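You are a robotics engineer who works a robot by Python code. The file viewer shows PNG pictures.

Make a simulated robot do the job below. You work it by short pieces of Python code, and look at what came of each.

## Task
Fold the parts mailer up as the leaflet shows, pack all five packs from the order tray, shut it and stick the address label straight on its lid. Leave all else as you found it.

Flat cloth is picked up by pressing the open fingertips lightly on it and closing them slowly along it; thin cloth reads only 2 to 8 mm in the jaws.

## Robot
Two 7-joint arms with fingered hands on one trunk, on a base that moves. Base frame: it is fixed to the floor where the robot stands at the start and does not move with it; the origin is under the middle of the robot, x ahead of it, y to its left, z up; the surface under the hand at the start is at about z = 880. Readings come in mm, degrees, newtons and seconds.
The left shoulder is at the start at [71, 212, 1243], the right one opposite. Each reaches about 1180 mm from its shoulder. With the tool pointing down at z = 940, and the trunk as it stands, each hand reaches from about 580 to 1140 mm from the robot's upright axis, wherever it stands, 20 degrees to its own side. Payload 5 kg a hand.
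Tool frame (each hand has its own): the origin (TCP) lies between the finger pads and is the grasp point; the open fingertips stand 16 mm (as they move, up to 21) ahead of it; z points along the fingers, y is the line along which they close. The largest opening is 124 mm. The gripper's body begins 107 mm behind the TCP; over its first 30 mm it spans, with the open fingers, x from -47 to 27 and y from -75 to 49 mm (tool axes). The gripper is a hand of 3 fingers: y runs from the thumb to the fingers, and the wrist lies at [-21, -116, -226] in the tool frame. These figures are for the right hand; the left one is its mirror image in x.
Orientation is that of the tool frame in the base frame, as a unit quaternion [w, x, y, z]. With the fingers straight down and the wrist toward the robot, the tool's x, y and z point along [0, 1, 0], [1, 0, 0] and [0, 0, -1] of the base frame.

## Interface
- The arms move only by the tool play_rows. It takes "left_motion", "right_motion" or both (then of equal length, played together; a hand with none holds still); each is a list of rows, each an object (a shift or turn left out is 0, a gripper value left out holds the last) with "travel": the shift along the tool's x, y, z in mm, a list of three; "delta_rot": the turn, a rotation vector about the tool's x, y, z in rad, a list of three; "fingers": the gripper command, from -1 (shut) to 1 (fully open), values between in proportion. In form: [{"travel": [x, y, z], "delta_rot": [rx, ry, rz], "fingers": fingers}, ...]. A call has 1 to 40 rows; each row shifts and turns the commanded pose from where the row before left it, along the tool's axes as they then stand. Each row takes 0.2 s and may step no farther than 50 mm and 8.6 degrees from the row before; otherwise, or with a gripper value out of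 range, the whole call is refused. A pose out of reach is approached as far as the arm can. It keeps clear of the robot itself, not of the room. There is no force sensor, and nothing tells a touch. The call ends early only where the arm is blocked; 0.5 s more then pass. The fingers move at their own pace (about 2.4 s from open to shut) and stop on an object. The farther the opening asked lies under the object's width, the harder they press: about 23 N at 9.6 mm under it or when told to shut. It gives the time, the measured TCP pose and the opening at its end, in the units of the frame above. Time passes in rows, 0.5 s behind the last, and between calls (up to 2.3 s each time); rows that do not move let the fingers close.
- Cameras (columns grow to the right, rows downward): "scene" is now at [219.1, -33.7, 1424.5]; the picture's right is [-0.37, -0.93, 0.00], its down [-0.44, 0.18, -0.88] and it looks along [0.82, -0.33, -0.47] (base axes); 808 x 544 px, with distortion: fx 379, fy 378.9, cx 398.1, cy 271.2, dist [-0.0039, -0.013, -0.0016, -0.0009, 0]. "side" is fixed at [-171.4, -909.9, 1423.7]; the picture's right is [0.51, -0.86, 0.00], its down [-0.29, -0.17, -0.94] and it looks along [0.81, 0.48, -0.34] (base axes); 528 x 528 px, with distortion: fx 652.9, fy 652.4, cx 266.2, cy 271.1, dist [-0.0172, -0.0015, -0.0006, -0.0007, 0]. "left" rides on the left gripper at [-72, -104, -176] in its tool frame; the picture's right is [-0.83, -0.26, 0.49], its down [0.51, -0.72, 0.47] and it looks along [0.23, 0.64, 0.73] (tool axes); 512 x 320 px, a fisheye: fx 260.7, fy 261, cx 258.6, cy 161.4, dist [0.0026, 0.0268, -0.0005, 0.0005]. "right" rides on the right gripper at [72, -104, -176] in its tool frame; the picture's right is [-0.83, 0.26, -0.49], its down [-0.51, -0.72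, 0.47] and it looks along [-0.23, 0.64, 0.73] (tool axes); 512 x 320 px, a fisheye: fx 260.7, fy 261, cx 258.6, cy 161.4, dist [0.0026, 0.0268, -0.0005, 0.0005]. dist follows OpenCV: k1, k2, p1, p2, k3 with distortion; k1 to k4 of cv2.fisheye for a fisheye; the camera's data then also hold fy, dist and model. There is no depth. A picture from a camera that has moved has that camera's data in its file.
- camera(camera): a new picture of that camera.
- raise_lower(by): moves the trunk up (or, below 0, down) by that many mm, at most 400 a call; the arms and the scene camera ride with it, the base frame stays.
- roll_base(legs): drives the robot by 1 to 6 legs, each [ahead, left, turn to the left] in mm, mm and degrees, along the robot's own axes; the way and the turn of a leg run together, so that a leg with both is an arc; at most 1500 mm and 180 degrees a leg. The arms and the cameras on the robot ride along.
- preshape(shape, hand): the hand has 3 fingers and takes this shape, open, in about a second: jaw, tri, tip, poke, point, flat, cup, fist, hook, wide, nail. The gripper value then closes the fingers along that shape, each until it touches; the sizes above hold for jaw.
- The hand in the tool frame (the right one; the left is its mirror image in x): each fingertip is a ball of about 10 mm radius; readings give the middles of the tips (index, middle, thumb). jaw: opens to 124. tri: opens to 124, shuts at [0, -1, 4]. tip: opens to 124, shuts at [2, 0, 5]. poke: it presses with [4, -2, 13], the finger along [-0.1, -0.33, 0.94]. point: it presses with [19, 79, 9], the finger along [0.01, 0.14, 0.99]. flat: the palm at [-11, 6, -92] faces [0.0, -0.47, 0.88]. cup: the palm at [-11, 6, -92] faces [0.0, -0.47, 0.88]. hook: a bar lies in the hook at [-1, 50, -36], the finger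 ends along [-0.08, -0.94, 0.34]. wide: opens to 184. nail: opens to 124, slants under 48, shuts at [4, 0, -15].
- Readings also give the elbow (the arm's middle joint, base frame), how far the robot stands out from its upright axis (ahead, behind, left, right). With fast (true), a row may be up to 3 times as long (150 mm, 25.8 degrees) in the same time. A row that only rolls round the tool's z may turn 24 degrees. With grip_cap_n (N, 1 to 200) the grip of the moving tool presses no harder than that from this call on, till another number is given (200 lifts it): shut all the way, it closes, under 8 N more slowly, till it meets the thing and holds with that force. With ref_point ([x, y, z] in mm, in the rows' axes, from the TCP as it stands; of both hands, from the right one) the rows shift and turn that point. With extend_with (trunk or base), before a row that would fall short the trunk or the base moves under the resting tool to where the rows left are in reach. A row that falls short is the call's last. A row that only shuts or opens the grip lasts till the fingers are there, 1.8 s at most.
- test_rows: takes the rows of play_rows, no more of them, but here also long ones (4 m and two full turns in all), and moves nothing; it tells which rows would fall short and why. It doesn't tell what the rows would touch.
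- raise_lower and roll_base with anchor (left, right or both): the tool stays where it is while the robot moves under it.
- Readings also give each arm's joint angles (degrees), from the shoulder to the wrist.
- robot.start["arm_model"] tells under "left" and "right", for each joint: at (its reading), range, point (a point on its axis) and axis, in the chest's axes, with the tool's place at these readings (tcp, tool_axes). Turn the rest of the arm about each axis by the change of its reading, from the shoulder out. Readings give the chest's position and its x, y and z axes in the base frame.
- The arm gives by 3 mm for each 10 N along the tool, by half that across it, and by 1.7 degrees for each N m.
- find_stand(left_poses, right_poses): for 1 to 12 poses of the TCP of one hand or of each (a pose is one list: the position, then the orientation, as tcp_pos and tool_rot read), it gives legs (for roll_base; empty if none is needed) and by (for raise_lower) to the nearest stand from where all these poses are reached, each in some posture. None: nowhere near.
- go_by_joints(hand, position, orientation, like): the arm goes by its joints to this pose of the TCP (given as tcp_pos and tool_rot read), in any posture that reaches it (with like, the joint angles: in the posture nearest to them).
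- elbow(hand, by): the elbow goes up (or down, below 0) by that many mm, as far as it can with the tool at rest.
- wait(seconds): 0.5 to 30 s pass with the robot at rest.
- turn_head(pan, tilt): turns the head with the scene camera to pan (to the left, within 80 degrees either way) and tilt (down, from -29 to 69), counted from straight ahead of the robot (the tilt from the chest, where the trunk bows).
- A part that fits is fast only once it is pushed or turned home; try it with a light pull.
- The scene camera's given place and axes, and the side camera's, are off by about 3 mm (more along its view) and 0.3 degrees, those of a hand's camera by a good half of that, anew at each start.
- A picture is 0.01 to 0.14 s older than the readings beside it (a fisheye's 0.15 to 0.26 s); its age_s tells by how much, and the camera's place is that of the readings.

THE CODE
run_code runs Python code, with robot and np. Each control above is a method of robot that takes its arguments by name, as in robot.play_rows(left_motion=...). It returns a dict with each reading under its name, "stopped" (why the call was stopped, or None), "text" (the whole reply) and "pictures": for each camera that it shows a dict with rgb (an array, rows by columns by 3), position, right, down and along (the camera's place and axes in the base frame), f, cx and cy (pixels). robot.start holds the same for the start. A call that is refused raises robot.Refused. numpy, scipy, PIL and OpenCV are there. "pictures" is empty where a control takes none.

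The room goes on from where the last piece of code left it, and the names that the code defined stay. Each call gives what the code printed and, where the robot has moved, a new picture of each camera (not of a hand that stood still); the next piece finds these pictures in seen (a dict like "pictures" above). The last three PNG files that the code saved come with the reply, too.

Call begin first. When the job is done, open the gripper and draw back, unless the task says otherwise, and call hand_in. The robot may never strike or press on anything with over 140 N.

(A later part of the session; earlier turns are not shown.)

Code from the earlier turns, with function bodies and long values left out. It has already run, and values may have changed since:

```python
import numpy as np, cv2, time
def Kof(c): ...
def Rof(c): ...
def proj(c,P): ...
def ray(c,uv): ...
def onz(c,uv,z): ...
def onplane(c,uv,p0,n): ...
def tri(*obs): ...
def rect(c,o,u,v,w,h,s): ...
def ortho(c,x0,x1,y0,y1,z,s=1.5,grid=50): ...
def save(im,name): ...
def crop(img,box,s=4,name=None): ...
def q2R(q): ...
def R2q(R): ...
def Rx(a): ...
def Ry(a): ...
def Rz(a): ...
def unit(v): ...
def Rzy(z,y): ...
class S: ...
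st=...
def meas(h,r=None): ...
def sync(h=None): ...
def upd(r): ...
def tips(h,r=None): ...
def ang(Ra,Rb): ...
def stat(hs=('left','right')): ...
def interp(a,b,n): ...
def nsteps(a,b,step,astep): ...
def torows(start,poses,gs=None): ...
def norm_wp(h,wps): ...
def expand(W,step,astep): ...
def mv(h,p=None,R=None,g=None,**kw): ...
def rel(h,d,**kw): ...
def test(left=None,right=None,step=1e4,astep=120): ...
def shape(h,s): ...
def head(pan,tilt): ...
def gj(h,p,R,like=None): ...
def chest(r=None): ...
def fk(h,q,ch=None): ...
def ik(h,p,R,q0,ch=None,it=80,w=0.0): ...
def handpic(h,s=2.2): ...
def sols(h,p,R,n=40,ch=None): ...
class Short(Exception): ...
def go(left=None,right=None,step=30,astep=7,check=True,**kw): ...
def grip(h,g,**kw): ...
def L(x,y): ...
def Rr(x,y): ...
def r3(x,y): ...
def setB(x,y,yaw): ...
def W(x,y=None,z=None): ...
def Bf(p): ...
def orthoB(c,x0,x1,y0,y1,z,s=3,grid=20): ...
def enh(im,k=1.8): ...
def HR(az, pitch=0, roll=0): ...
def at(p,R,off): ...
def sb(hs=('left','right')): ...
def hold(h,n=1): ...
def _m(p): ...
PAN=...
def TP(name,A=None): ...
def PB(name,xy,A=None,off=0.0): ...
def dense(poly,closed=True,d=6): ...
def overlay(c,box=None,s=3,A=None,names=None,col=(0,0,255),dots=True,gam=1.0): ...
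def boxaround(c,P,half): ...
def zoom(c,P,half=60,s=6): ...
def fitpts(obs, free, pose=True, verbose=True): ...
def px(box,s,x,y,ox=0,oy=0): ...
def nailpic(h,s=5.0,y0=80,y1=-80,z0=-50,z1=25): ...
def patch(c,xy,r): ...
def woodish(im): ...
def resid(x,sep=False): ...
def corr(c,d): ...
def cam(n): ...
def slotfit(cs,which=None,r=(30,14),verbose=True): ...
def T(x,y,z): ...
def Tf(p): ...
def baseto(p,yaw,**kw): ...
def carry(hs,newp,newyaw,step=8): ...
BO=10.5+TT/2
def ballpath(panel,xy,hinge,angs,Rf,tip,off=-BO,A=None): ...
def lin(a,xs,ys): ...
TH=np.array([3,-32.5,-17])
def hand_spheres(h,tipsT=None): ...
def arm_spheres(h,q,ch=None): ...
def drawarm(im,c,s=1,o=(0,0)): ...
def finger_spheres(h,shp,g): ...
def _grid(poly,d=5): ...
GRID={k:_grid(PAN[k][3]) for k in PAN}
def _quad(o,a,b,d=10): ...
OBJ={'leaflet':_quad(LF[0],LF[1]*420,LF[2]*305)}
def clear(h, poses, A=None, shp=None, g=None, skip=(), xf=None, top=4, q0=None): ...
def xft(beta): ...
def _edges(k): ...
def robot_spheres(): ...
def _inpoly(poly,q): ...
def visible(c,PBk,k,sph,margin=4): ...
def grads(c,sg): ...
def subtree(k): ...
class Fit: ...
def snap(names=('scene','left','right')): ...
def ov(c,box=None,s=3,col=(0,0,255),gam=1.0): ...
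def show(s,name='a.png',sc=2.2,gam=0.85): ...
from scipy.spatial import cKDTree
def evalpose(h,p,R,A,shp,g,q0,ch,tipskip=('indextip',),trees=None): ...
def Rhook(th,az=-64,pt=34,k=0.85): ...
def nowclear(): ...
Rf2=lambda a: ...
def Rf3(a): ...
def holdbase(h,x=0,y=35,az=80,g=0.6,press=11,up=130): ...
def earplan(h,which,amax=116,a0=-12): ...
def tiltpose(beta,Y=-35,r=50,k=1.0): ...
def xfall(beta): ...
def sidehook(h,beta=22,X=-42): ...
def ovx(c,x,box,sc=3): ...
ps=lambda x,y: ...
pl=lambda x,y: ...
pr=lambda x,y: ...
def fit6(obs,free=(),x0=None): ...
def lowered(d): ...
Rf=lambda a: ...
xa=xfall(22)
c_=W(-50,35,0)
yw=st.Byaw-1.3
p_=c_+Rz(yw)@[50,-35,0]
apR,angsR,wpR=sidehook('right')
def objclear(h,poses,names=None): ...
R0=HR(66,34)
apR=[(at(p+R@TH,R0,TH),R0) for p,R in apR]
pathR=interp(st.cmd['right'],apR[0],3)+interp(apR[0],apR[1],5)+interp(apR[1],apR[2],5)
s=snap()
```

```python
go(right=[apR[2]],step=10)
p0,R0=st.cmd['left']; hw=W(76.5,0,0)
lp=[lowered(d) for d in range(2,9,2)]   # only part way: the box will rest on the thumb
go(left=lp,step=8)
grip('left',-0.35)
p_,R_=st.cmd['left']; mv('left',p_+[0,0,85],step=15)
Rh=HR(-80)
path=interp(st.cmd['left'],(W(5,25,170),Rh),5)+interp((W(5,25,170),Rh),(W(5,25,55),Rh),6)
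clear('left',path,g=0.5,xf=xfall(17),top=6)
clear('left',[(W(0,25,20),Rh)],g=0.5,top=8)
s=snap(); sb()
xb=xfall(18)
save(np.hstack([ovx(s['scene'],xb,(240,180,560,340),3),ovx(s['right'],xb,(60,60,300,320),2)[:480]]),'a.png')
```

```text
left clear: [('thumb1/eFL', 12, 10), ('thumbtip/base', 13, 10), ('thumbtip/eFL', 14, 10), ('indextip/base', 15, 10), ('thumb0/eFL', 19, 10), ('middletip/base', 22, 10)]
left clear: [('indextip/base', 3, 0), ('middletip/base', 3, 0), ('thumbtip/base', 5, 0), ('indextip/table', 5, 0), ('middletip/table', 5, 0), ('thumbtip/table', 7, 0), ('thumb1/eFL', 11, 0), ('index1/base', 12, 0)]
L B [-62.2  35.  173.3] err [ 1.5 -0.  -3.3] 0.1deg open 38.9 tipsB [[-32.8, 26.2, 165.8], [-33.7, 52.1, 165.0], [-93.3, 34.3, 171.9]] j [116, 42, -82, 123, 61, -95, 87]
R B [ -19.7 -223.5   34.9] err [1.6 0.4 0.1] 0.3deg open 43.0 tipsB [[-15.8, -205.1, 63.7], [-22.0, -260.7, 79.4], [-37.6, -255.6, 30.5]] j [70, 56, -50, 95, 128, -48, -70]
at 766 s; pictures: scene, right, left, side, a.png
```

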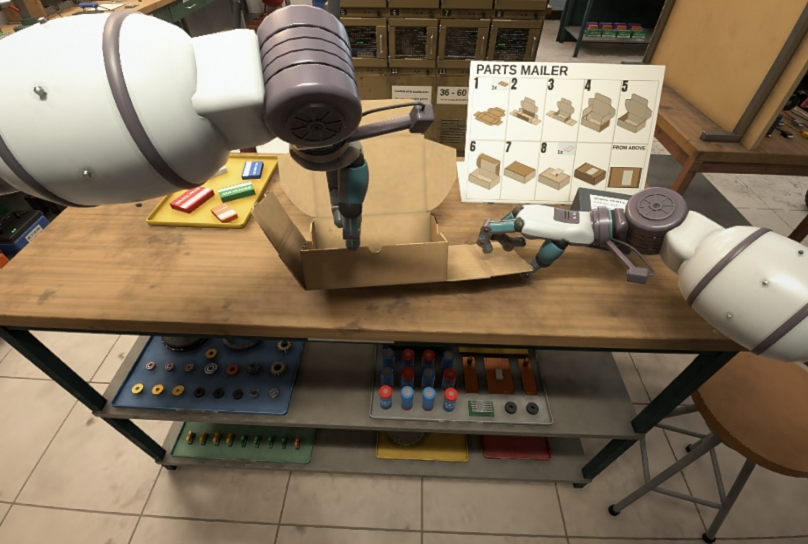

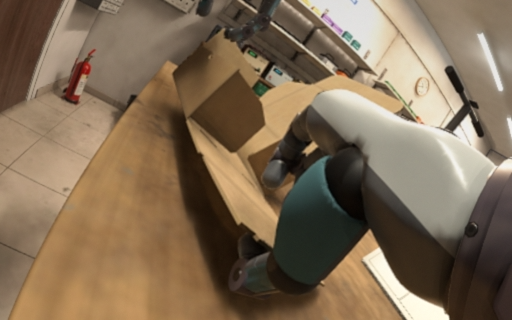

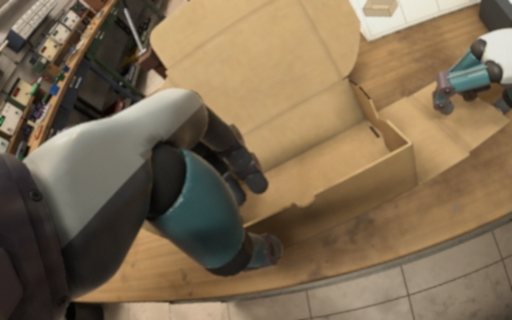

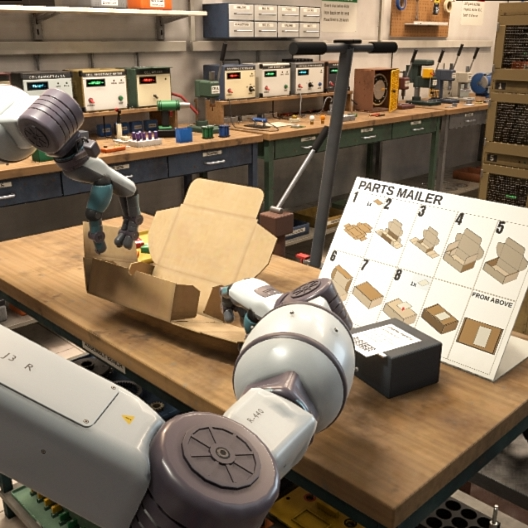

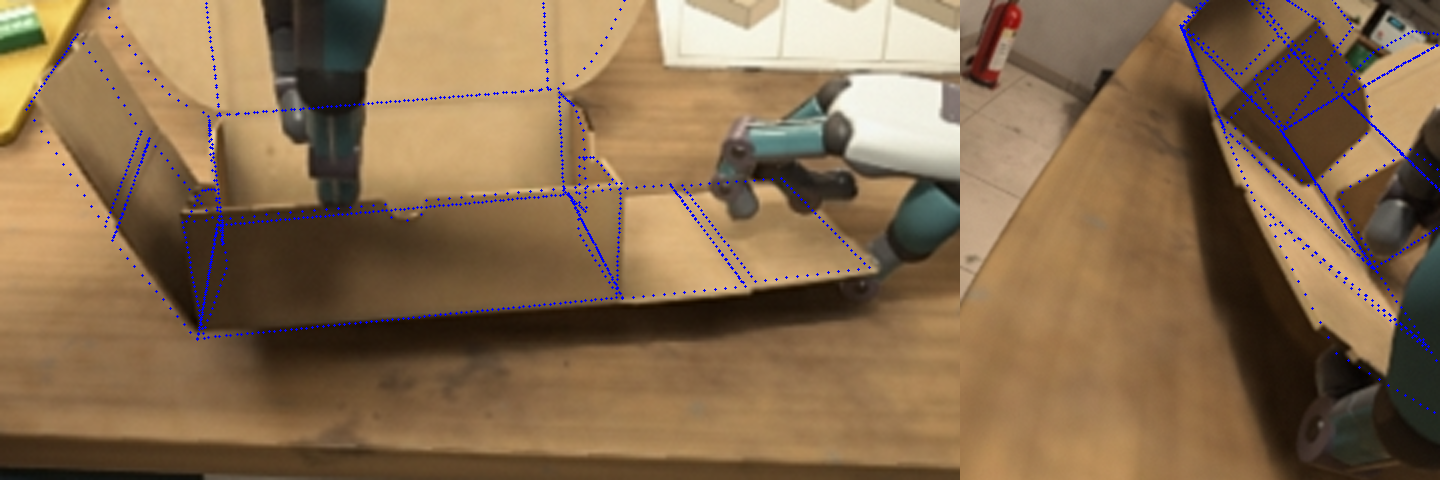

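```python
go(left=[(W(5,20,175),Rh,0.5)],step=30); grip('left',0.5)
mv('left',W(5,20,65),step=20); mv('left',W(0,20,25),step=6); mv('left',W(0,20,11),step=5)
st.A['sR']=18
s=snap(); sb()
f=Fit(s.values()); f.pose(['base','front','back','sL','tL','iL']); f.refine(['sR','sL','front','back','lid'])
show(s)
```

```text
L B [ 1.3 19.1 17. ] err [ 1.3 -0.9  6. ] 0.6deg open 93.5 tipsB [[2.9, -37.5, 12.4], [26.8, -32.8, 13.9], [-9.4, 76.3, 12.5]] j [99, 45, -81, 101, 90, -53, -21]
R B [ -20.4 -224.6   36.1] err [ 1.  -0.6  1.3] 0.3deg open 42.9 tipsB [[-16.3, -206.2, 64.9], [-22.7, -261.9, 80.5], [-36.7, -256.1, 31.3]] j [70, 56, -50, 94, 128, -48, -70]
B [753.6 -98.9] -5.71 T [118.1  26.5] {'sR': (17.0, np.float64(0.84)), 'sL': (63.0, np.float64(0.61)), 'front': (86.0, np.float64(0.89)), 'back': (78.5, np.float64(0.5)), 'lid': (0.0, 0.0)} score 0.79
at 774 s; pictures: scene, left, side, a.png
```

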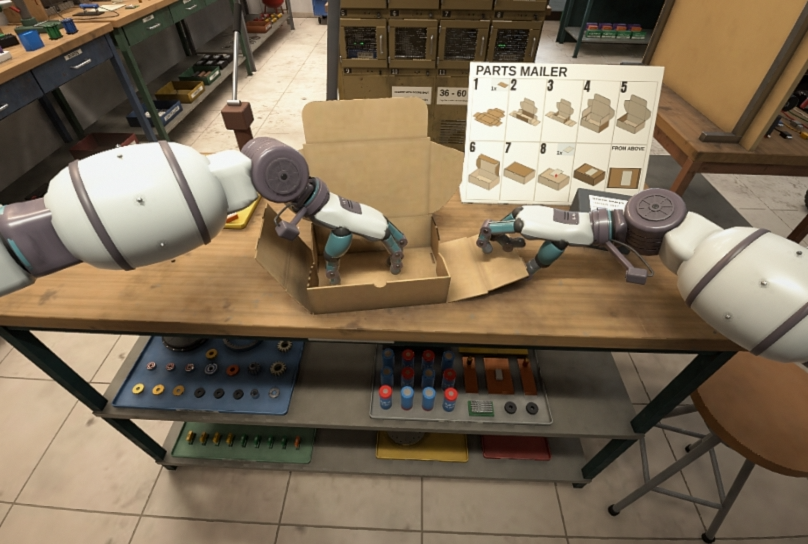

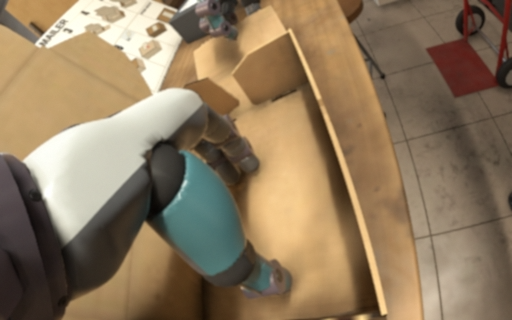

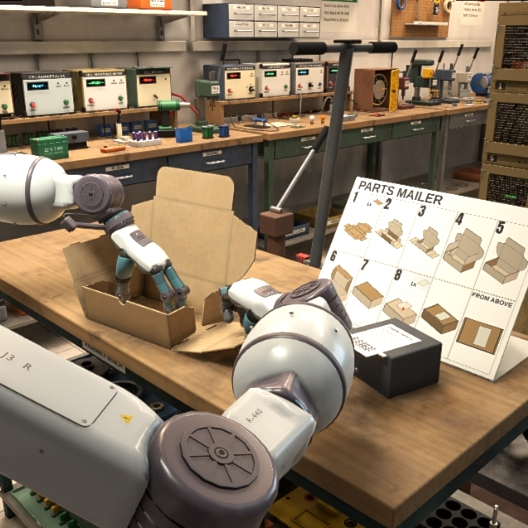

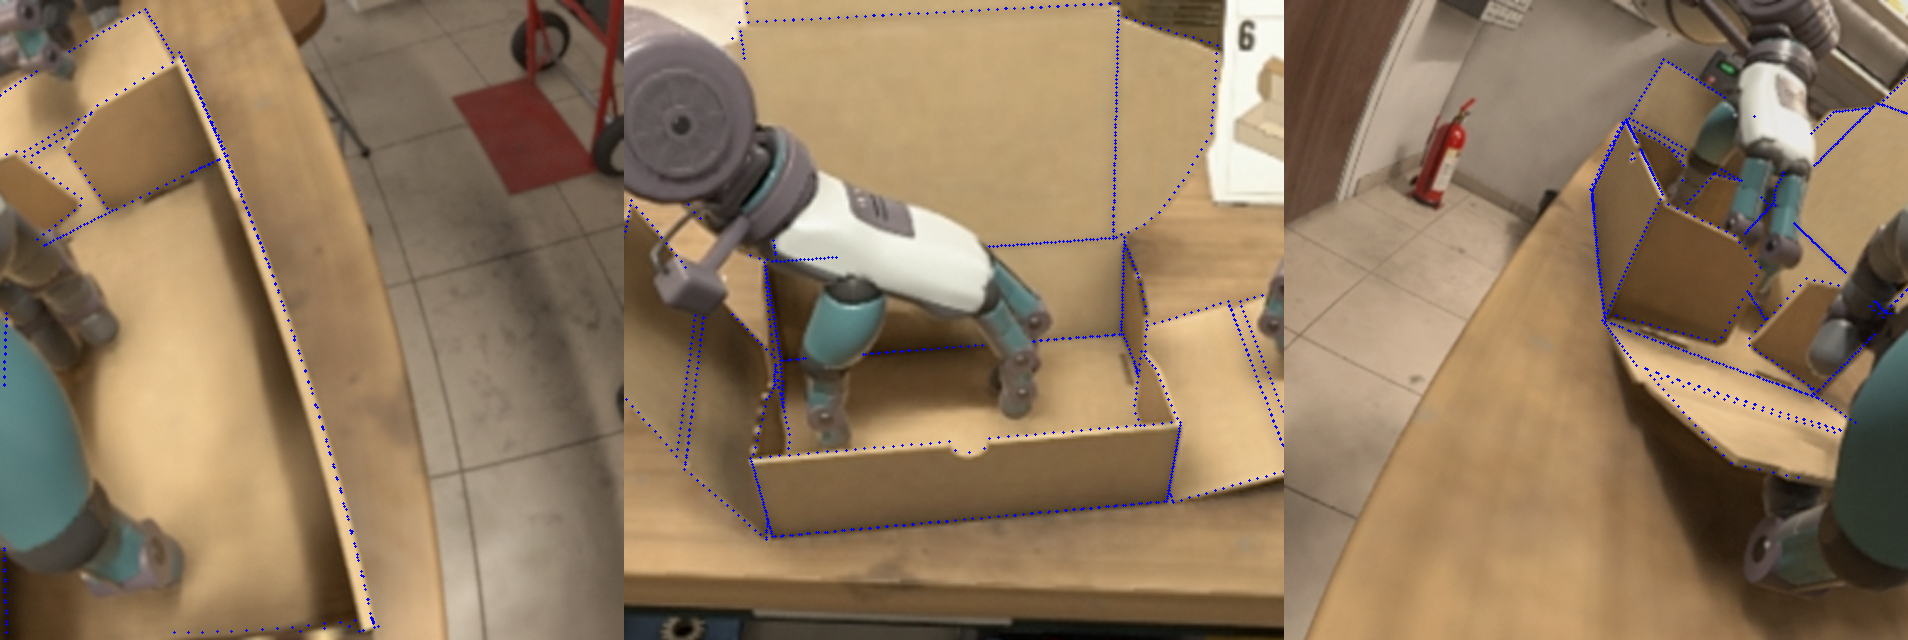

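```python
print(Bf(tips('right')))
angs=list(range(20,101,5)); Rf=lambda a: HR(lin(a,[20,60],[68,88]),lin(a,[20,50,100],[34,28,8]))
wp=[]
for a in angs:
    R=Rf(a); wp.append((at(W(PB('iR',(lin(a,[20,60],[-30,-22]),-254),{'sR':a},-BO)),R,TH),R))
clear('right',wp,A=[{'sR':min(a,91),'tR':max(0,a-91)*2} for a in angs],top=9); objclear('right',wp)
```

```text
[[ -10.8 -202.1   64.9]
 [ -16.1 -257.8   80.5]
 [ -30.3 -252.3   31.3]]
right clear: [('thumbtip/iR', -2, 16), ('middle1/iR', 7, 15), ('thumb0/iR', 10, 0), ('middletip/iR', 10, 14), ('thumb1/iR', 10, 0), ('thenar/iR', 12, 0), ('thumb1/table', 13, 0), ('index1/other', 19, 16), ('thumbtip/table', 20, 0)]
right {'leaflet': (231, 'middle0', 0), 'disp': (66, 'wristj', 0), 'table(arm)': (93, 'fore', 0)}
at 774 s; pictures: none, as the robot has not moved
```

```python
go(right=wp,step=10)
upd(robot.wait(seconds=25))
s=snap(); st.A.update(sR=90,tR=11,iR=13); sb()
f=Fit(s.values()); f.refine(['sR','tR','iR','front','back'],pose=True); show(s)
```

```text
L B [ 2.9 23.6 17.2] err [ 1.3 -0.8  6.2] 0.7deg open 91.1 tipsB [[5.7, -31.3, 13.6], [29.4, -27.9, 14.3], [-7.7, 79.8, 13.8]] j [99, 45, -81, 101, 90, -53, -22]
R B [-16.5 -75.6 124.3] err [ 1.3 -1.2  1.8] 0.2deg open 42.9 tipsB [[-19.3, -46.4, 142.3], [-3.6, -88.2, 179.5], [-20.7, -110.2, 135.4]] j [96, 40, -65, 95, 107, -70, -47]
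B [753.6 -99.9] -5.36 T [118.3  25.6] {'sR': (90.5, np.float64(0.68)), 'tR': (13.5, np.float64(0.81)), 'iR': (12.5, np.float64(0.7)), 'front': (88.0, np.float64(0.9)), 'back': (78.5, np.float64(0.45))} score 0.77
at 806 s; pictures: scene, right, side, a.png
```

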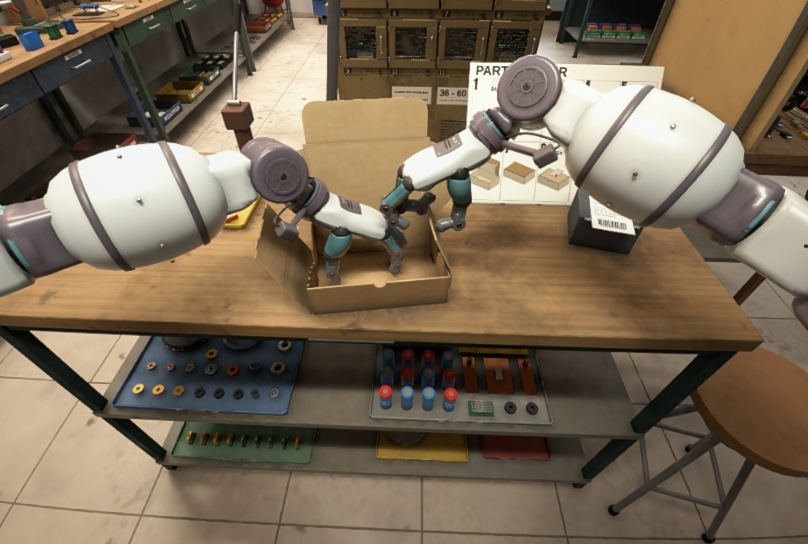

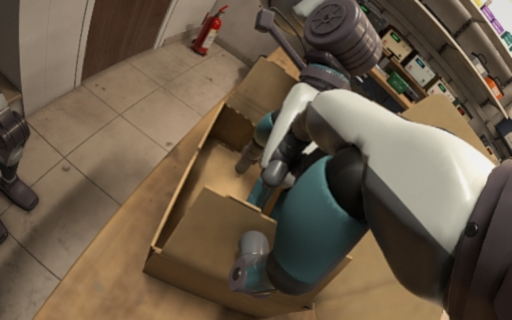

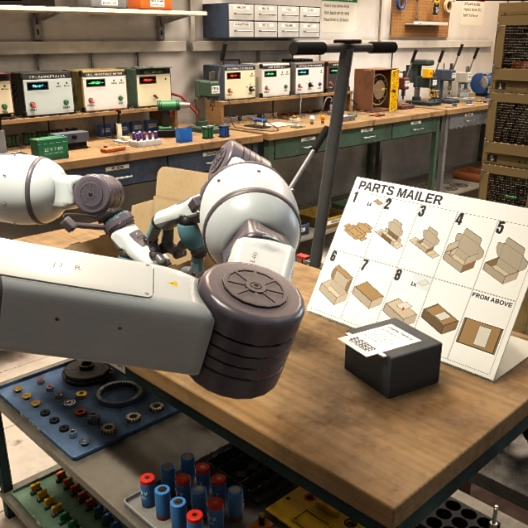

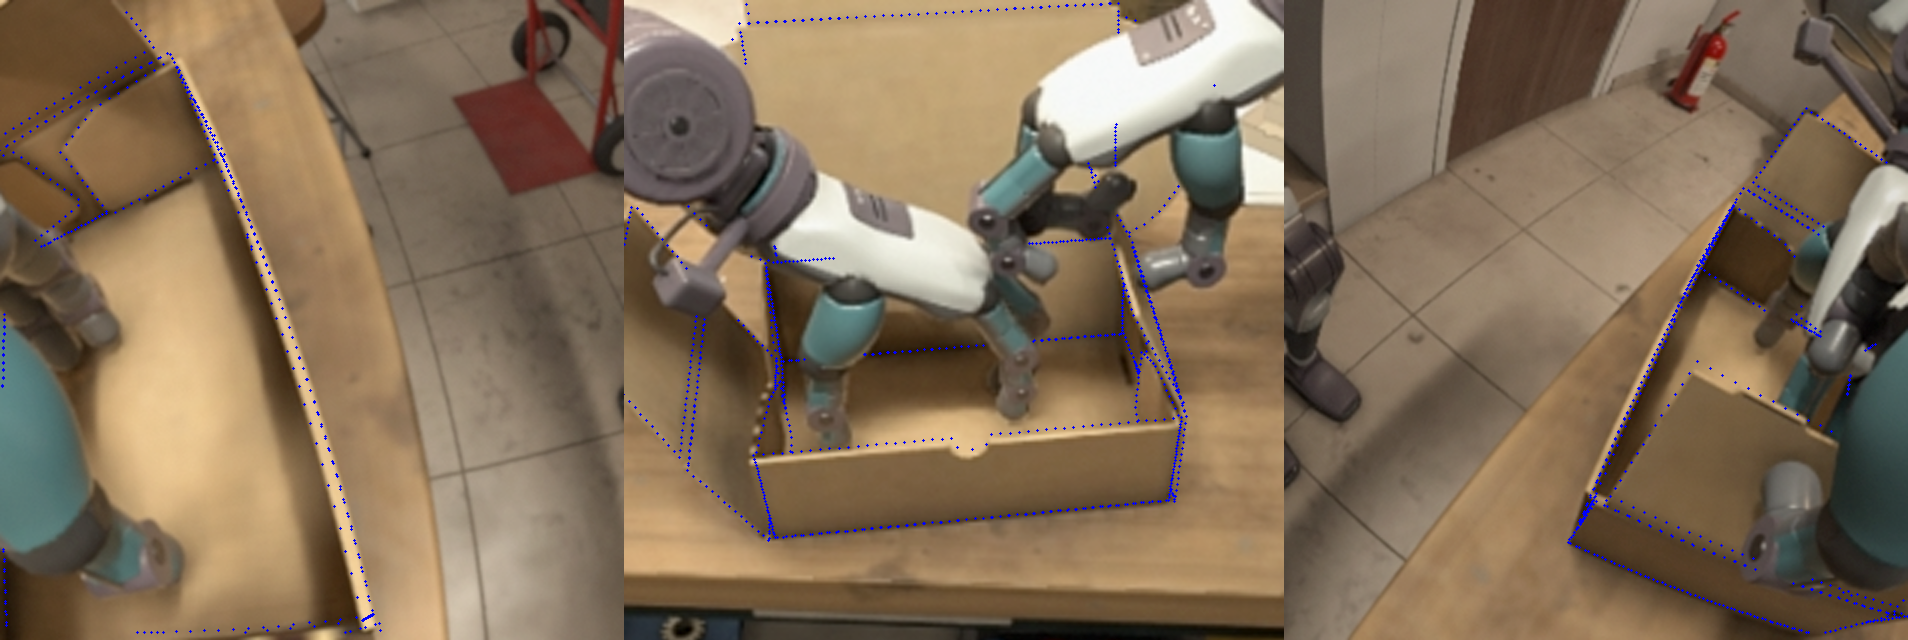

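```python
go(right=wp[-2:7:-1],step=10)
p_,R_=st.cmd['right']; mv('right',p_+st.BR@[0,-30,85],step=20)
shape('right','jaw'); grip('right',-0.1)
s=snap(); st.A.update(sR=64,tR=3,iR=4); sb()
f=Fit(s.values()); f.scan('sR',12); f.refine(['sR','tR','iR','front','back','lid'],pose=True); show(s)
def rollplan(h,X=0,squeeze=1.5):
    sg=1 if h=='left' else -1; S_='L' if h=='left' else 'R'; out=[]
    stages=[(a,0) for a in (50,58,66,74,82)]+[(90,ps_) for ps_ in range(0,181,6)]
    for a,psi in stages:
        A={'s'+S_:a,'t'+S_:psi/2,'i'+S_:psi/2}
        r=lin(psi,[0,90,130,180],[56,52,50,52])
        F=PB('i'+S_,(X,sg*(201+r)),A,-BO); Fy,Fz=abs(F[1]),F[2]
        if psi<=72:
            pit=lin(psi,[0,40,72],[38,38,33]); d=77
        else:
            Ty=132.25-squeeze*min(1,(psi-72)/30); Tz=lin(psi,[72,90,120,150,180],[64,57,47,35,25])
            d=np.hypot(Ty-Fy,Fz-Tz); pit=np.degrees(np.arctan2(Fz-Tz,Ty-Fy))
        R=HR(-sg*90,pit); p=at(W(F),R,[4*sg,d/2,4.5])
        out.append(dict(A=A,p=p,R=R,d=d,g=(d-21)/62-1,pit=pit,F=F,psi=psi))
    return out
RP=rollplan('right')
for o in RP[::2]: print(o['A'],o['F'].round(0),round(o['d']),round(o['pit']),'thumb',Bf(o['p']+o['R']@[0,-o['d']/2,3]).round(0))
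clear('right',[(o['p'],o['R'],o['g']) for o in RP],A=[o['A'] for o in RP],top=14)
```

```text
L B [ 3.1 24.7 17.2] err [ 1.4 -0.7  6.2] 0.7deg open 91.1 tipsB [[5.5, -30.3, 13.6], [29.2, -27.0, 14.3], [-7.3, 80.9, 13.8]] j [99, 45, -81, 101, 90, -53, -22]
R B [ -16.6 -189.8  193.6] err [ 2.2  0.  -0.1] 0.1deg open 55.9 tipsB [[-22.7, -153.9, 204.2], [-0.6, -154.9, 204.2], [-18.5, -223.8, 175.7]] j [92, 48, -54, 89, 126, -75, -61]
B [752.6 -97.9] -5.89 T [116.9  27.2] {'sR': (61.5, np.float64(0.77)), 'tR': (2.5, np.float64(0.3)), 'iR': (3.0, np.float64(0.81)), 'front': (88.5, np.float64(0.91)), 'back': (78.5, np.float64(0.6)), 'lid': (0.0, 0.0)} score 0.77
{'sR': 50, 'tR': 0.0, 'iR': 0.0} [   0. -217.   98.] 77 38 thumb [  -4. -279.   52.]
{'sR': 66, 'tR': 0.0, 'iR': 0.0} [   0. -187.  121.] 77 38 thumb [  -4. -248.   75.]
{'sR': 82, 'tR': 0.0, 'iR': 0.0} [   0. -151.  135.] 77 38 thumb [  -4. -213.   89.]
{'sR': 90, 'tR': 3.0, 'iR': 3.0} [   0. -126.  138.] 77 38 thumb [  -4. -188.   92.]
{'sR': 90, 'tR': 9.0, 'iR': 9.0} [   0. -113.  138.] 77 38 thumb [  -4. -175.   92.]
{'sR': 90, 'tR': 15.0, 'iR': 15.0} [   0. -101.  135.] 77 38 thumb [  -4. -163.   88.]
{'sR': 90, 'tR': 21.0, 'iR': 21.0} [  0. -90. 129.] 77 38 thumb [  -4. -152.   83.]
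{'sR': 90, 'tR': 27.0, 'iR': 27.0} [  0. -81. 122.] 77 36 thumb [  -4. -144.   78.]
{'sR': 90, 'tR': 33.0, 'iR': 33.0} [  0. -73. 113.] 77 34 thumb [  -4. -137.   71.]
{'sR': 90, 'tR': 39.0, 'iR': 39.0} [  0. -67. 102.] 77 32 thumb [  -4. -133.   63.]
{'sR': 90, 'tR': 45.0, 'iR': 45.0} [  0. -63.  91.] 76 27 thumb [  -4. -132.   58.]
{'sR': 90, 'tR': 51.0, 'iR': 51.0} [  0. -62.  80.] 74 21 thumb [  -4. -131.   54.]
{'sR': 90, 'tR': 57.0, 'iR': 57.0} [  0. -63.  68.] 70 16 thumb [  -4. -131.   50.]
{'sR': 90, 'tR': 63.0, 'iR': 63.0} [  0. -66.  58.] 66 11 thumb [  -4. -131.   46.]
{'sR': 90, 'tR': 69.0, 'iR': 69.0} [  0. -71.  47.] 60 7 thumb [  -4. -131.   41.]
{'sR': 90, 'tR': 75.0, 'iR': 75.0} [  0. -78.  38.] 53 3 thumb [  -4. -131.   36.]
{'sR': 90, 'tR': 81.0, 'iR': 81.0} [  0. -86.  30.] 45 -1 thumb [  -4. -131.   32.]
{'sR': 90, 'tR': 87.0, 'iR': 87.0} [  0. -96.  24.] 35 -4 thumb [  -4. -131.   28.]
right clear: [('middle1/iR', -12, 1), ('index1/iR', -8, 0), ('middletip/iR', -7, 0), ('indextip/iR', -3, 0), ('indextip/eFR', -3, 35), ('thumbtip/sR', -1, 29), ('thumbtip/tR', 4, 17), ('middle1/other', 4, 28), ('middletip/eBR', 4, 35), ('middle0/other', 5, 31), ('index1/eFR', 5, 35), ('thumbtip/eBR', 6, 35), ('thumbtip/iR', 6, 35), ('middletip/other', 7, 26)]
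at 815 s; pictures: scene, right, side, a.png
```

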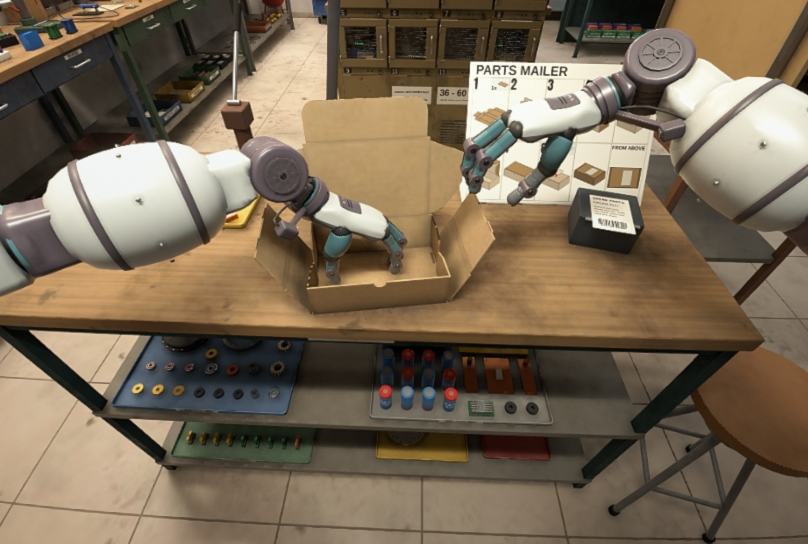

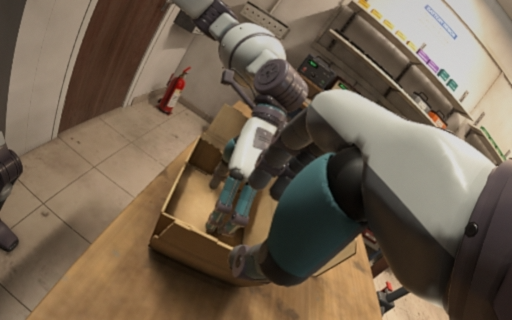

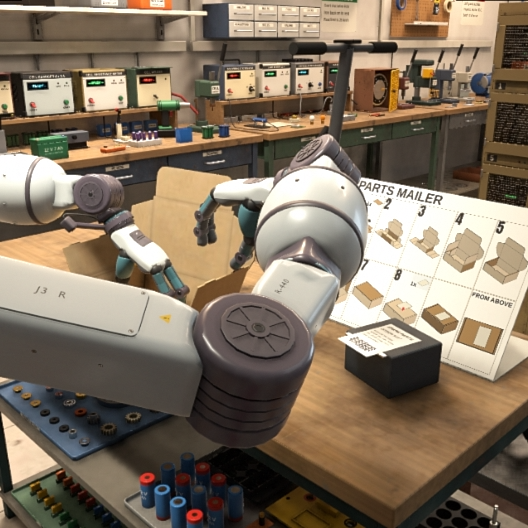

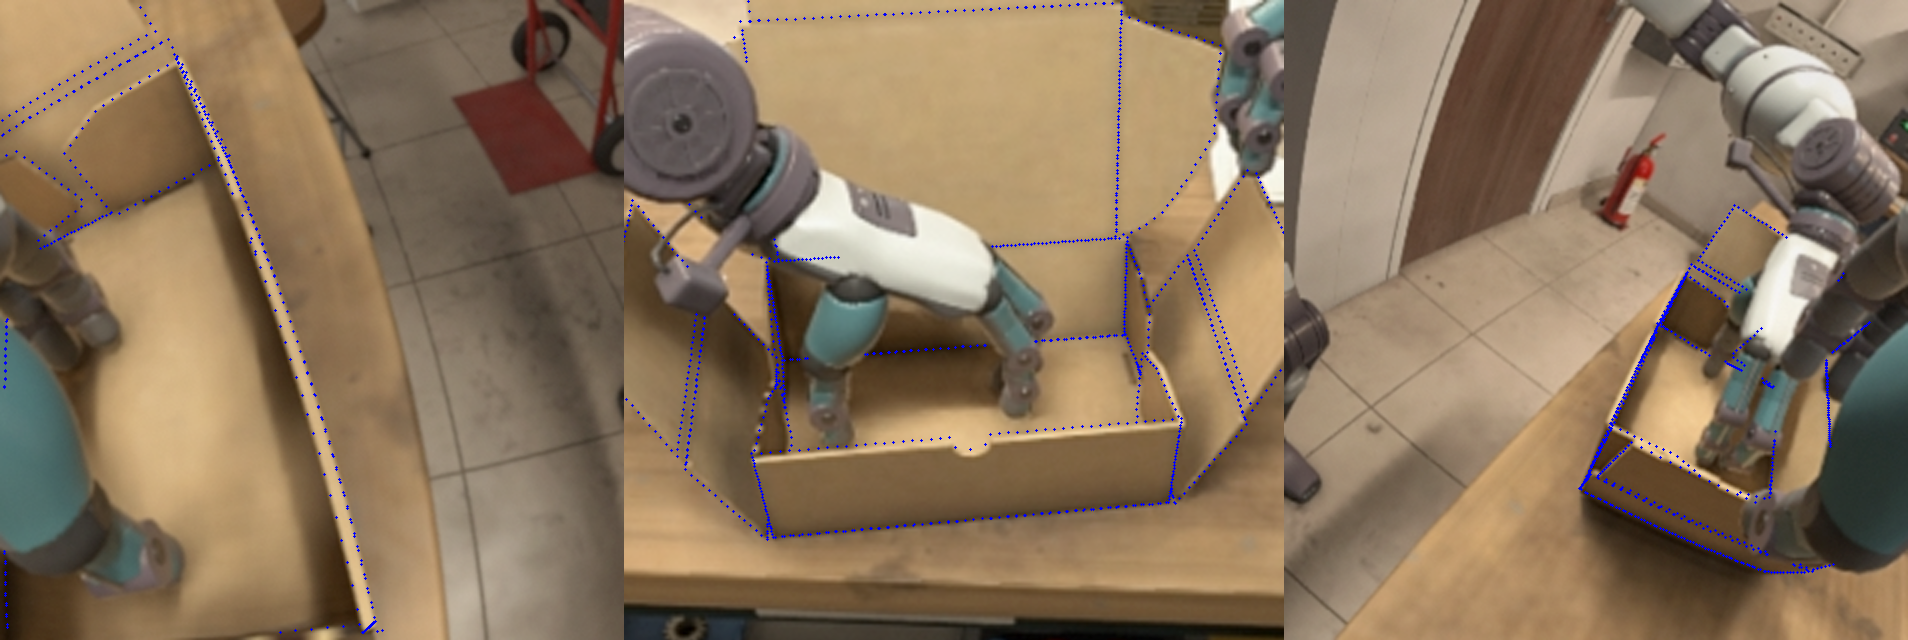

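```python
def rollplan(h,X=0,squeeze=1.5):
    sg=1 if h=='left' else -1; S_='L' if h=='left' else 'R'; out=[]
    stages=[(a,0) for a in (50,58,66,74,82)]+[(90,ps_) for ps_ in range(0,181,6)]
    for a,psi in stages:
        A={'s'+S_:a,'t'+S_:psi/2,'i'+S_:psi/2}
        r=lin(psi,[0,30,90,130,180],[62,60,52,50,52]) if a==90 else 64
        F=PB('i'+S_,(X,sg*(201+r)),A,-BO); Fy,Fz=abs(F[1]),F[2]
        if psi<=72:
            pit=lin(psi,[0,40,72],[40,38,33]); d=77
        else:
            Ty=132.25-squeeze*min(1,(psi-72)/30); Tz=lin(psi,[72,90,120,150,180],[64,57,47,35,25])
            d=np.hypot(Ty-Fy,Fz-Tz); pit=np.degrees(np.arctan2(Fz-Tz,Ty-Fy))
        R=HR(-sg*90,pit); p=at(W(F),R,[4*sg,d/2,4.5])
        out.append(dict(A=A,p=p,R=R,d=d,g=(d-21)/62-1,pit=pit,F=F,psi=psi))
    return out
RP=rollplan('right')
objclear('right',[(o['p'],o['R']) for o in RP])
def hsph(h,p,R,shp,g):
    S_=hand_spheres(h)+finger_spheres(h,shp,g); return np.array([p+R@c for c,r,t in S_]),np.array([r for c,r,t in S_]),[t for c,r,t in S_]
def holdsearch(h,RP,ys=(45,55,65),azs=(80,60,45,30),gs=(-0.3,0,0.2),xs=(0,-10)):
    o='left' if h=='right' else 'right'; sg=1 if h=='left' else -1; res=[]
    OC=[hsph(o,q['p'],q['R'],'jaw',q['g']) for q in RP[8::2]]; oc=np.concatenate([a[0] for a in OC]); orr=np.concatenate([a[1] for a in OC])
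    S_='R' if h=='left' else 'L'
    sweep=cKDTree(W(np.concatenate([PB('i'+S_,GRID['i'+S_],q['A']) for q in RP[5::2]])))
    others={k:cKDTree(W(PB(k,GRID[k]))) for k in PAN if k not in ('base','i'+S_,'t'+S_,'s'+S_)}
    for x in xs:
      for y in ys:
        for az in azs:
            for g in gs:
                C,r,t=hsph(h,W(x,sg*y,17),HR(-sg*az),'jaw',g)
                d1=(np.linalg.norm(C[:,None]-oc[None],axis=2)-orr[None]-r[:,None]).min(); d2=(sweep.query(C)[0]-r).min()
                d3=min(((v.query(C)[0]-r).min(),k) for k,v in others.items())
                res.append((round(min(d1,d2,d3[0]+8)),x,y,az,g,round(d1),round(d2),round(d3[0]),d3[1]))
    res.sort(reverse=True)
    for r in res[:12]: print(r)
holdsearch('left',RP)
```

```text
right {'leaflet': (179, 'wristj', 0), 'disp': (43, 'wristj', 0), 'table(arm)': (101, 'fore', 0)}
(26, 0, 45, 45, -0.3, 36, 40, 18, 'eFL')
(24, 0, 45, 45, 0.2, 34, 36, 16, 'eFL')
(23, 0, 55, 30, -0.3, 54, 58, 15, 'front')
(23, 0, 45, 45, 0, 34, 36, 15, 'eFL')
(23, 0, 45, 30, -0.3, 44, 48, 15, 'front')
(20, -10, 45, 45, -0.3, 35, 40, 12, 'front')
(19, -10, 45, 45, 0.2, 33, 36, 11, 'front')
(19, -10, 45, 45, 0, 33, 36, 11, 'front')
(18, 0, 65, 30, -0.3, 63, 68, 10, 'eFL')
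(18, 0, 55, 30, 0, 53, 55, 10, 'back')
(18, 0, 45, 60, -0.3, 30, 35, 10, 'eFL')
(18, 0, 45, 30, 0, 44, 45, 10, 'back')
at 815 s; pictures: none, as the robot has not moved
```

```python
p_,R_=st.cmd['left']; mv('left',p_+[0,0,24],step=8); grip('left',0.1)
go(left=[(W(0,45,35),HR(-45))],step=10); mv('left',W(0,45,25),step=10); mv('left',W(0,45,10),step=5)
o=RP[0]; pre=(o['p']+st.BR@[0,-22,0],o['R']); pre2=(pre[0]+[0,0,70],pre[1])
pth=interp(st.cmd['right'],pre2,5)+interp(pre2,pre,5)
clear('right',pth,top=4); objclear('right',pth)
```

```text
right clear: [('indextip/iR', 42, 2), ('middletip/iR', 43, 2), ('wristj/disp', 44, 9), ('middle1/iR', 44, 8)]
right {'leaflet': (176, 'wristj', 9), 'disp': (43, 'wristj', 9), 'table(arm)': (102, 'fore', 9)}
at 820 s; pictures: scene, left, side
```

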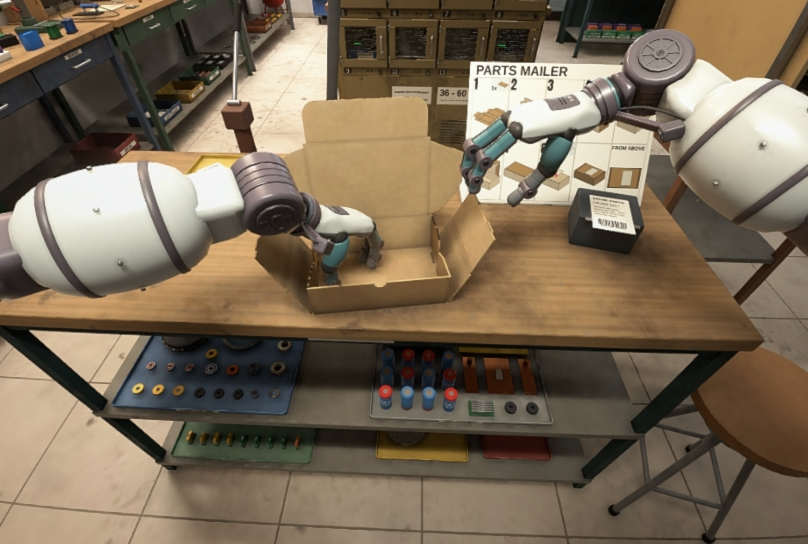

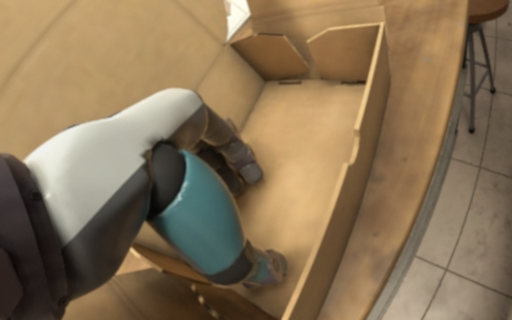

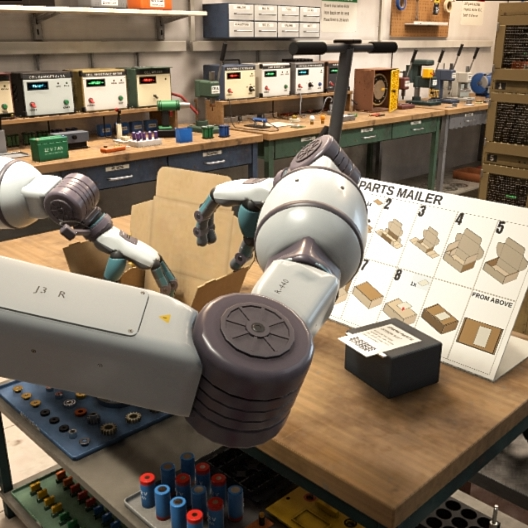

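```python
s=snap(); f=Fit(s.values()); f.refine(['sR','front','back','eFR','eBR'],pose=True)
RP=rollplan('right'); o=RP[0]; pre=(o['p']+st.BR@[0,-5,0],o['R']); pre2=(pre[0]+[0,0,70],pre[1])
go(right=[pre2,pre],step=20); grip('right',RP[0]['g'])
idx={o['psi']:i for i,o in enumerate(RP)}
go(right=[(o['p'],o['R']) for o in RP[:idx[60]+1]],step=8)
s=snap(); st.A.update(RP[idx[60]]['A']); sb()
f=Fit(s.values()); f.refine(['sR','tR','iR','front','back'],pose=True); show(s)
```

```text
B [752.6 -97.9] -5.54 T [116.9  27.2] {'sR': (61.5, np.float64(0.71)), 'front': (84.5, np.float64(0.93)), 'back': (80.0, np.float64(0.48)), 'eFR': (96.0, np.float64(0.67)), 'eBR': (93.0, np.float64(0.82))} score 0.78
L B [ 1.8 43.7 16.7] err [ 1.5 -1.3  6.7] 0.6deg open 68.0 tipsB [[26.7, 6.8, 12.6], [43.8, 24.5, 11.8], [-29.4, 76.5, 14.0]] j [99, 49, -83, 111, 60, -54, 30]
R B [  -4.1 -108.5  100.5] err [-0.1 -0.2 -0.1] 0.3deg open 57.2 tipsB [[-12.1, -73.8, 119.4], [11.7, -74.3, 119.0], [-4.1, -138.5, 75.7]] j [82, 42, -54, 86, 130, -68, -72]
B [753.1 -98.4] -5.36 T [117.5  26.9] {'sR': (92.0, np.float64(0.59)), 'tR': (30.0, np.float64(0.6)), 'iR': (30.0, np.float64(0.82)), 'front': (84.5, np.float64(0.87)), 'back': (80.0, np.float64(0.5))} score 0.73
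at 829 s; pictures: scene, right, side, a.png
```

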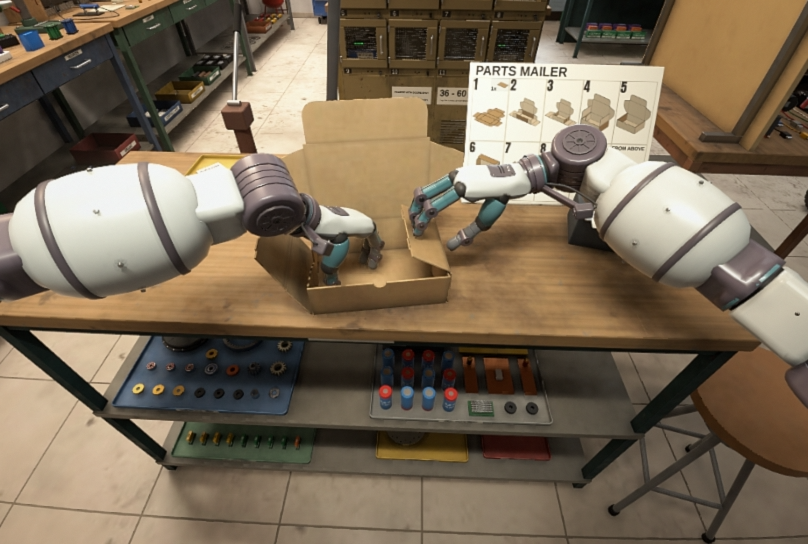

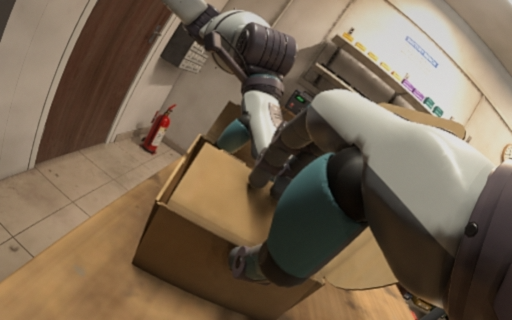

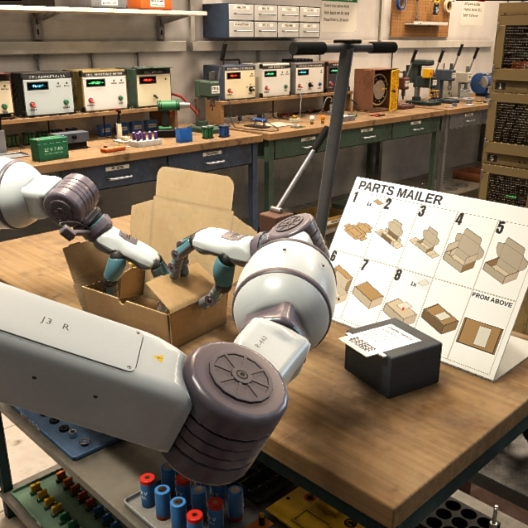

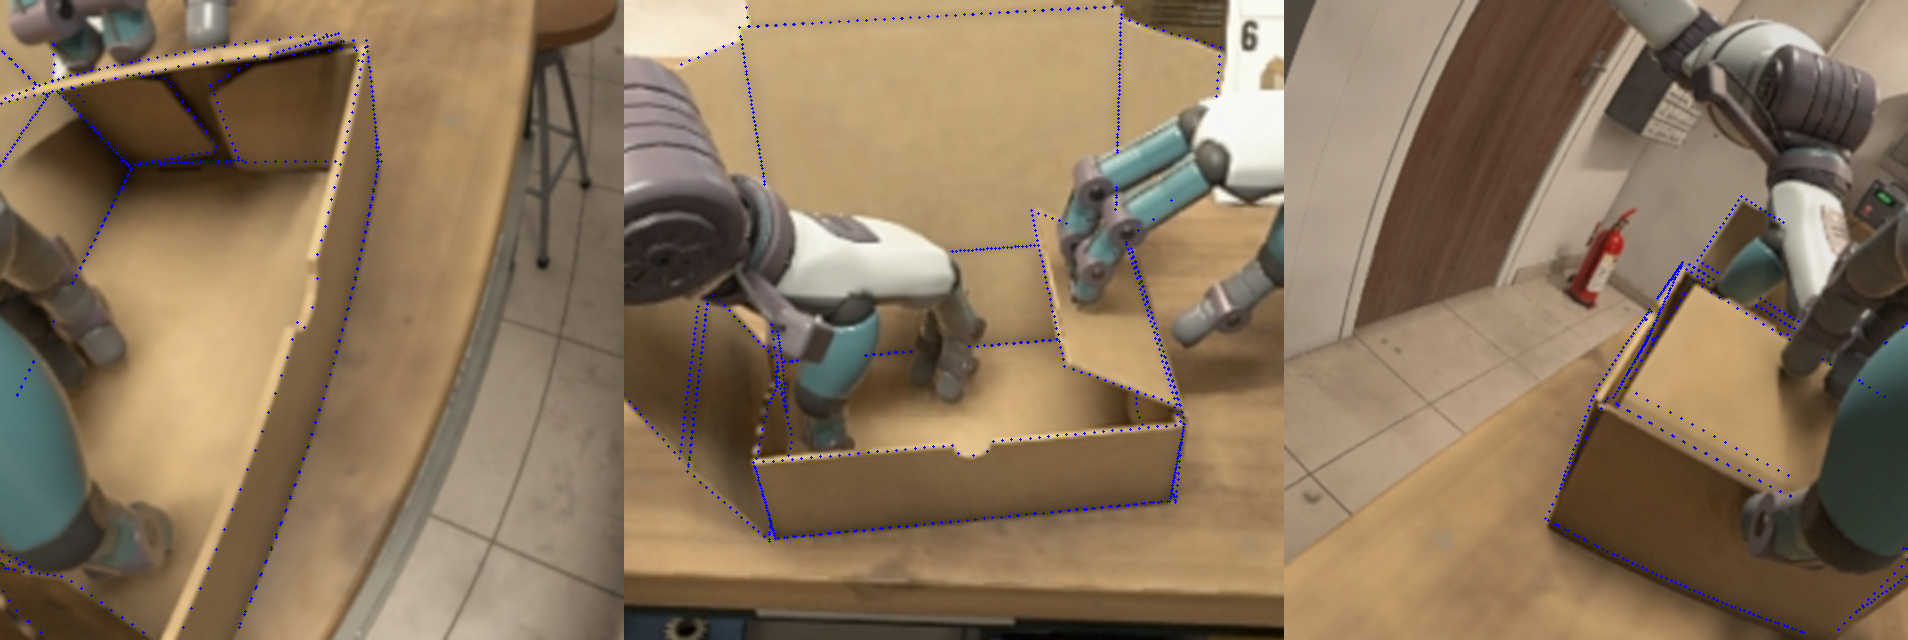

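```python
def rollrows(h,RP,i0,i1):
    out=[]; g=st.g[h]
    for o in RP[i0:i1+1]:
        if abs(o['g']-g)*62>=3.3: g=o['g']
        dd=(g-o['g'])*62   # opening in excess: keep the thumb where planned
        out.append((o['p']+o['R']@[0,dd/2,0],o['R'],g))
    return out
go(right=rollrows('right',RP,idx[60]+1,idx[126]),step=6,astep=3)
s=snap(); st.A.update(RP[idx[126]]['A']); sb()
print(RP[idx[126]]['F'])
f=Fit(s.values()); f.refine(['sR','tR','iR','front','back'],pose=True); show(s)
```

```text
L B [ 1.1 44.3 16.7] err [ 1.3 -1.2  6.7] 0.6deg open 68.0 tipsB [[25.9, 7.2, 12.6], [43.1, 24.9, 11.8], [-29.9, 77.1, 14.0]] j [99, 49, -83, 111, 60, -55, 30]
R B [ -3.5 -99.6  56.3] err [ 1.3 -1.9  0.5] 0.5deg open 46.5 tipsB [[-11.5, -67.6, 58.3], [12.0, -67.2, 59.0], [-3.8, -130.5, 46.7]] j [92, 40, -66, 90, 111, -68, -58]
[  0.  -66.3  57.7]
B [753.6 -99.4] -5.54 T [118.2  26. ] {'sR': (91.0, np.float64(0.82)), 'tR': (60.5, np.float64(0.85)), 'iR': (62.0, np.float64(0.64)), 'front': (84.0, np.float64(0.86)), 'back': (81.0, np.float64(0.18))} score 0.75
at 832 s; pictures: scene, right, side, a.png
```

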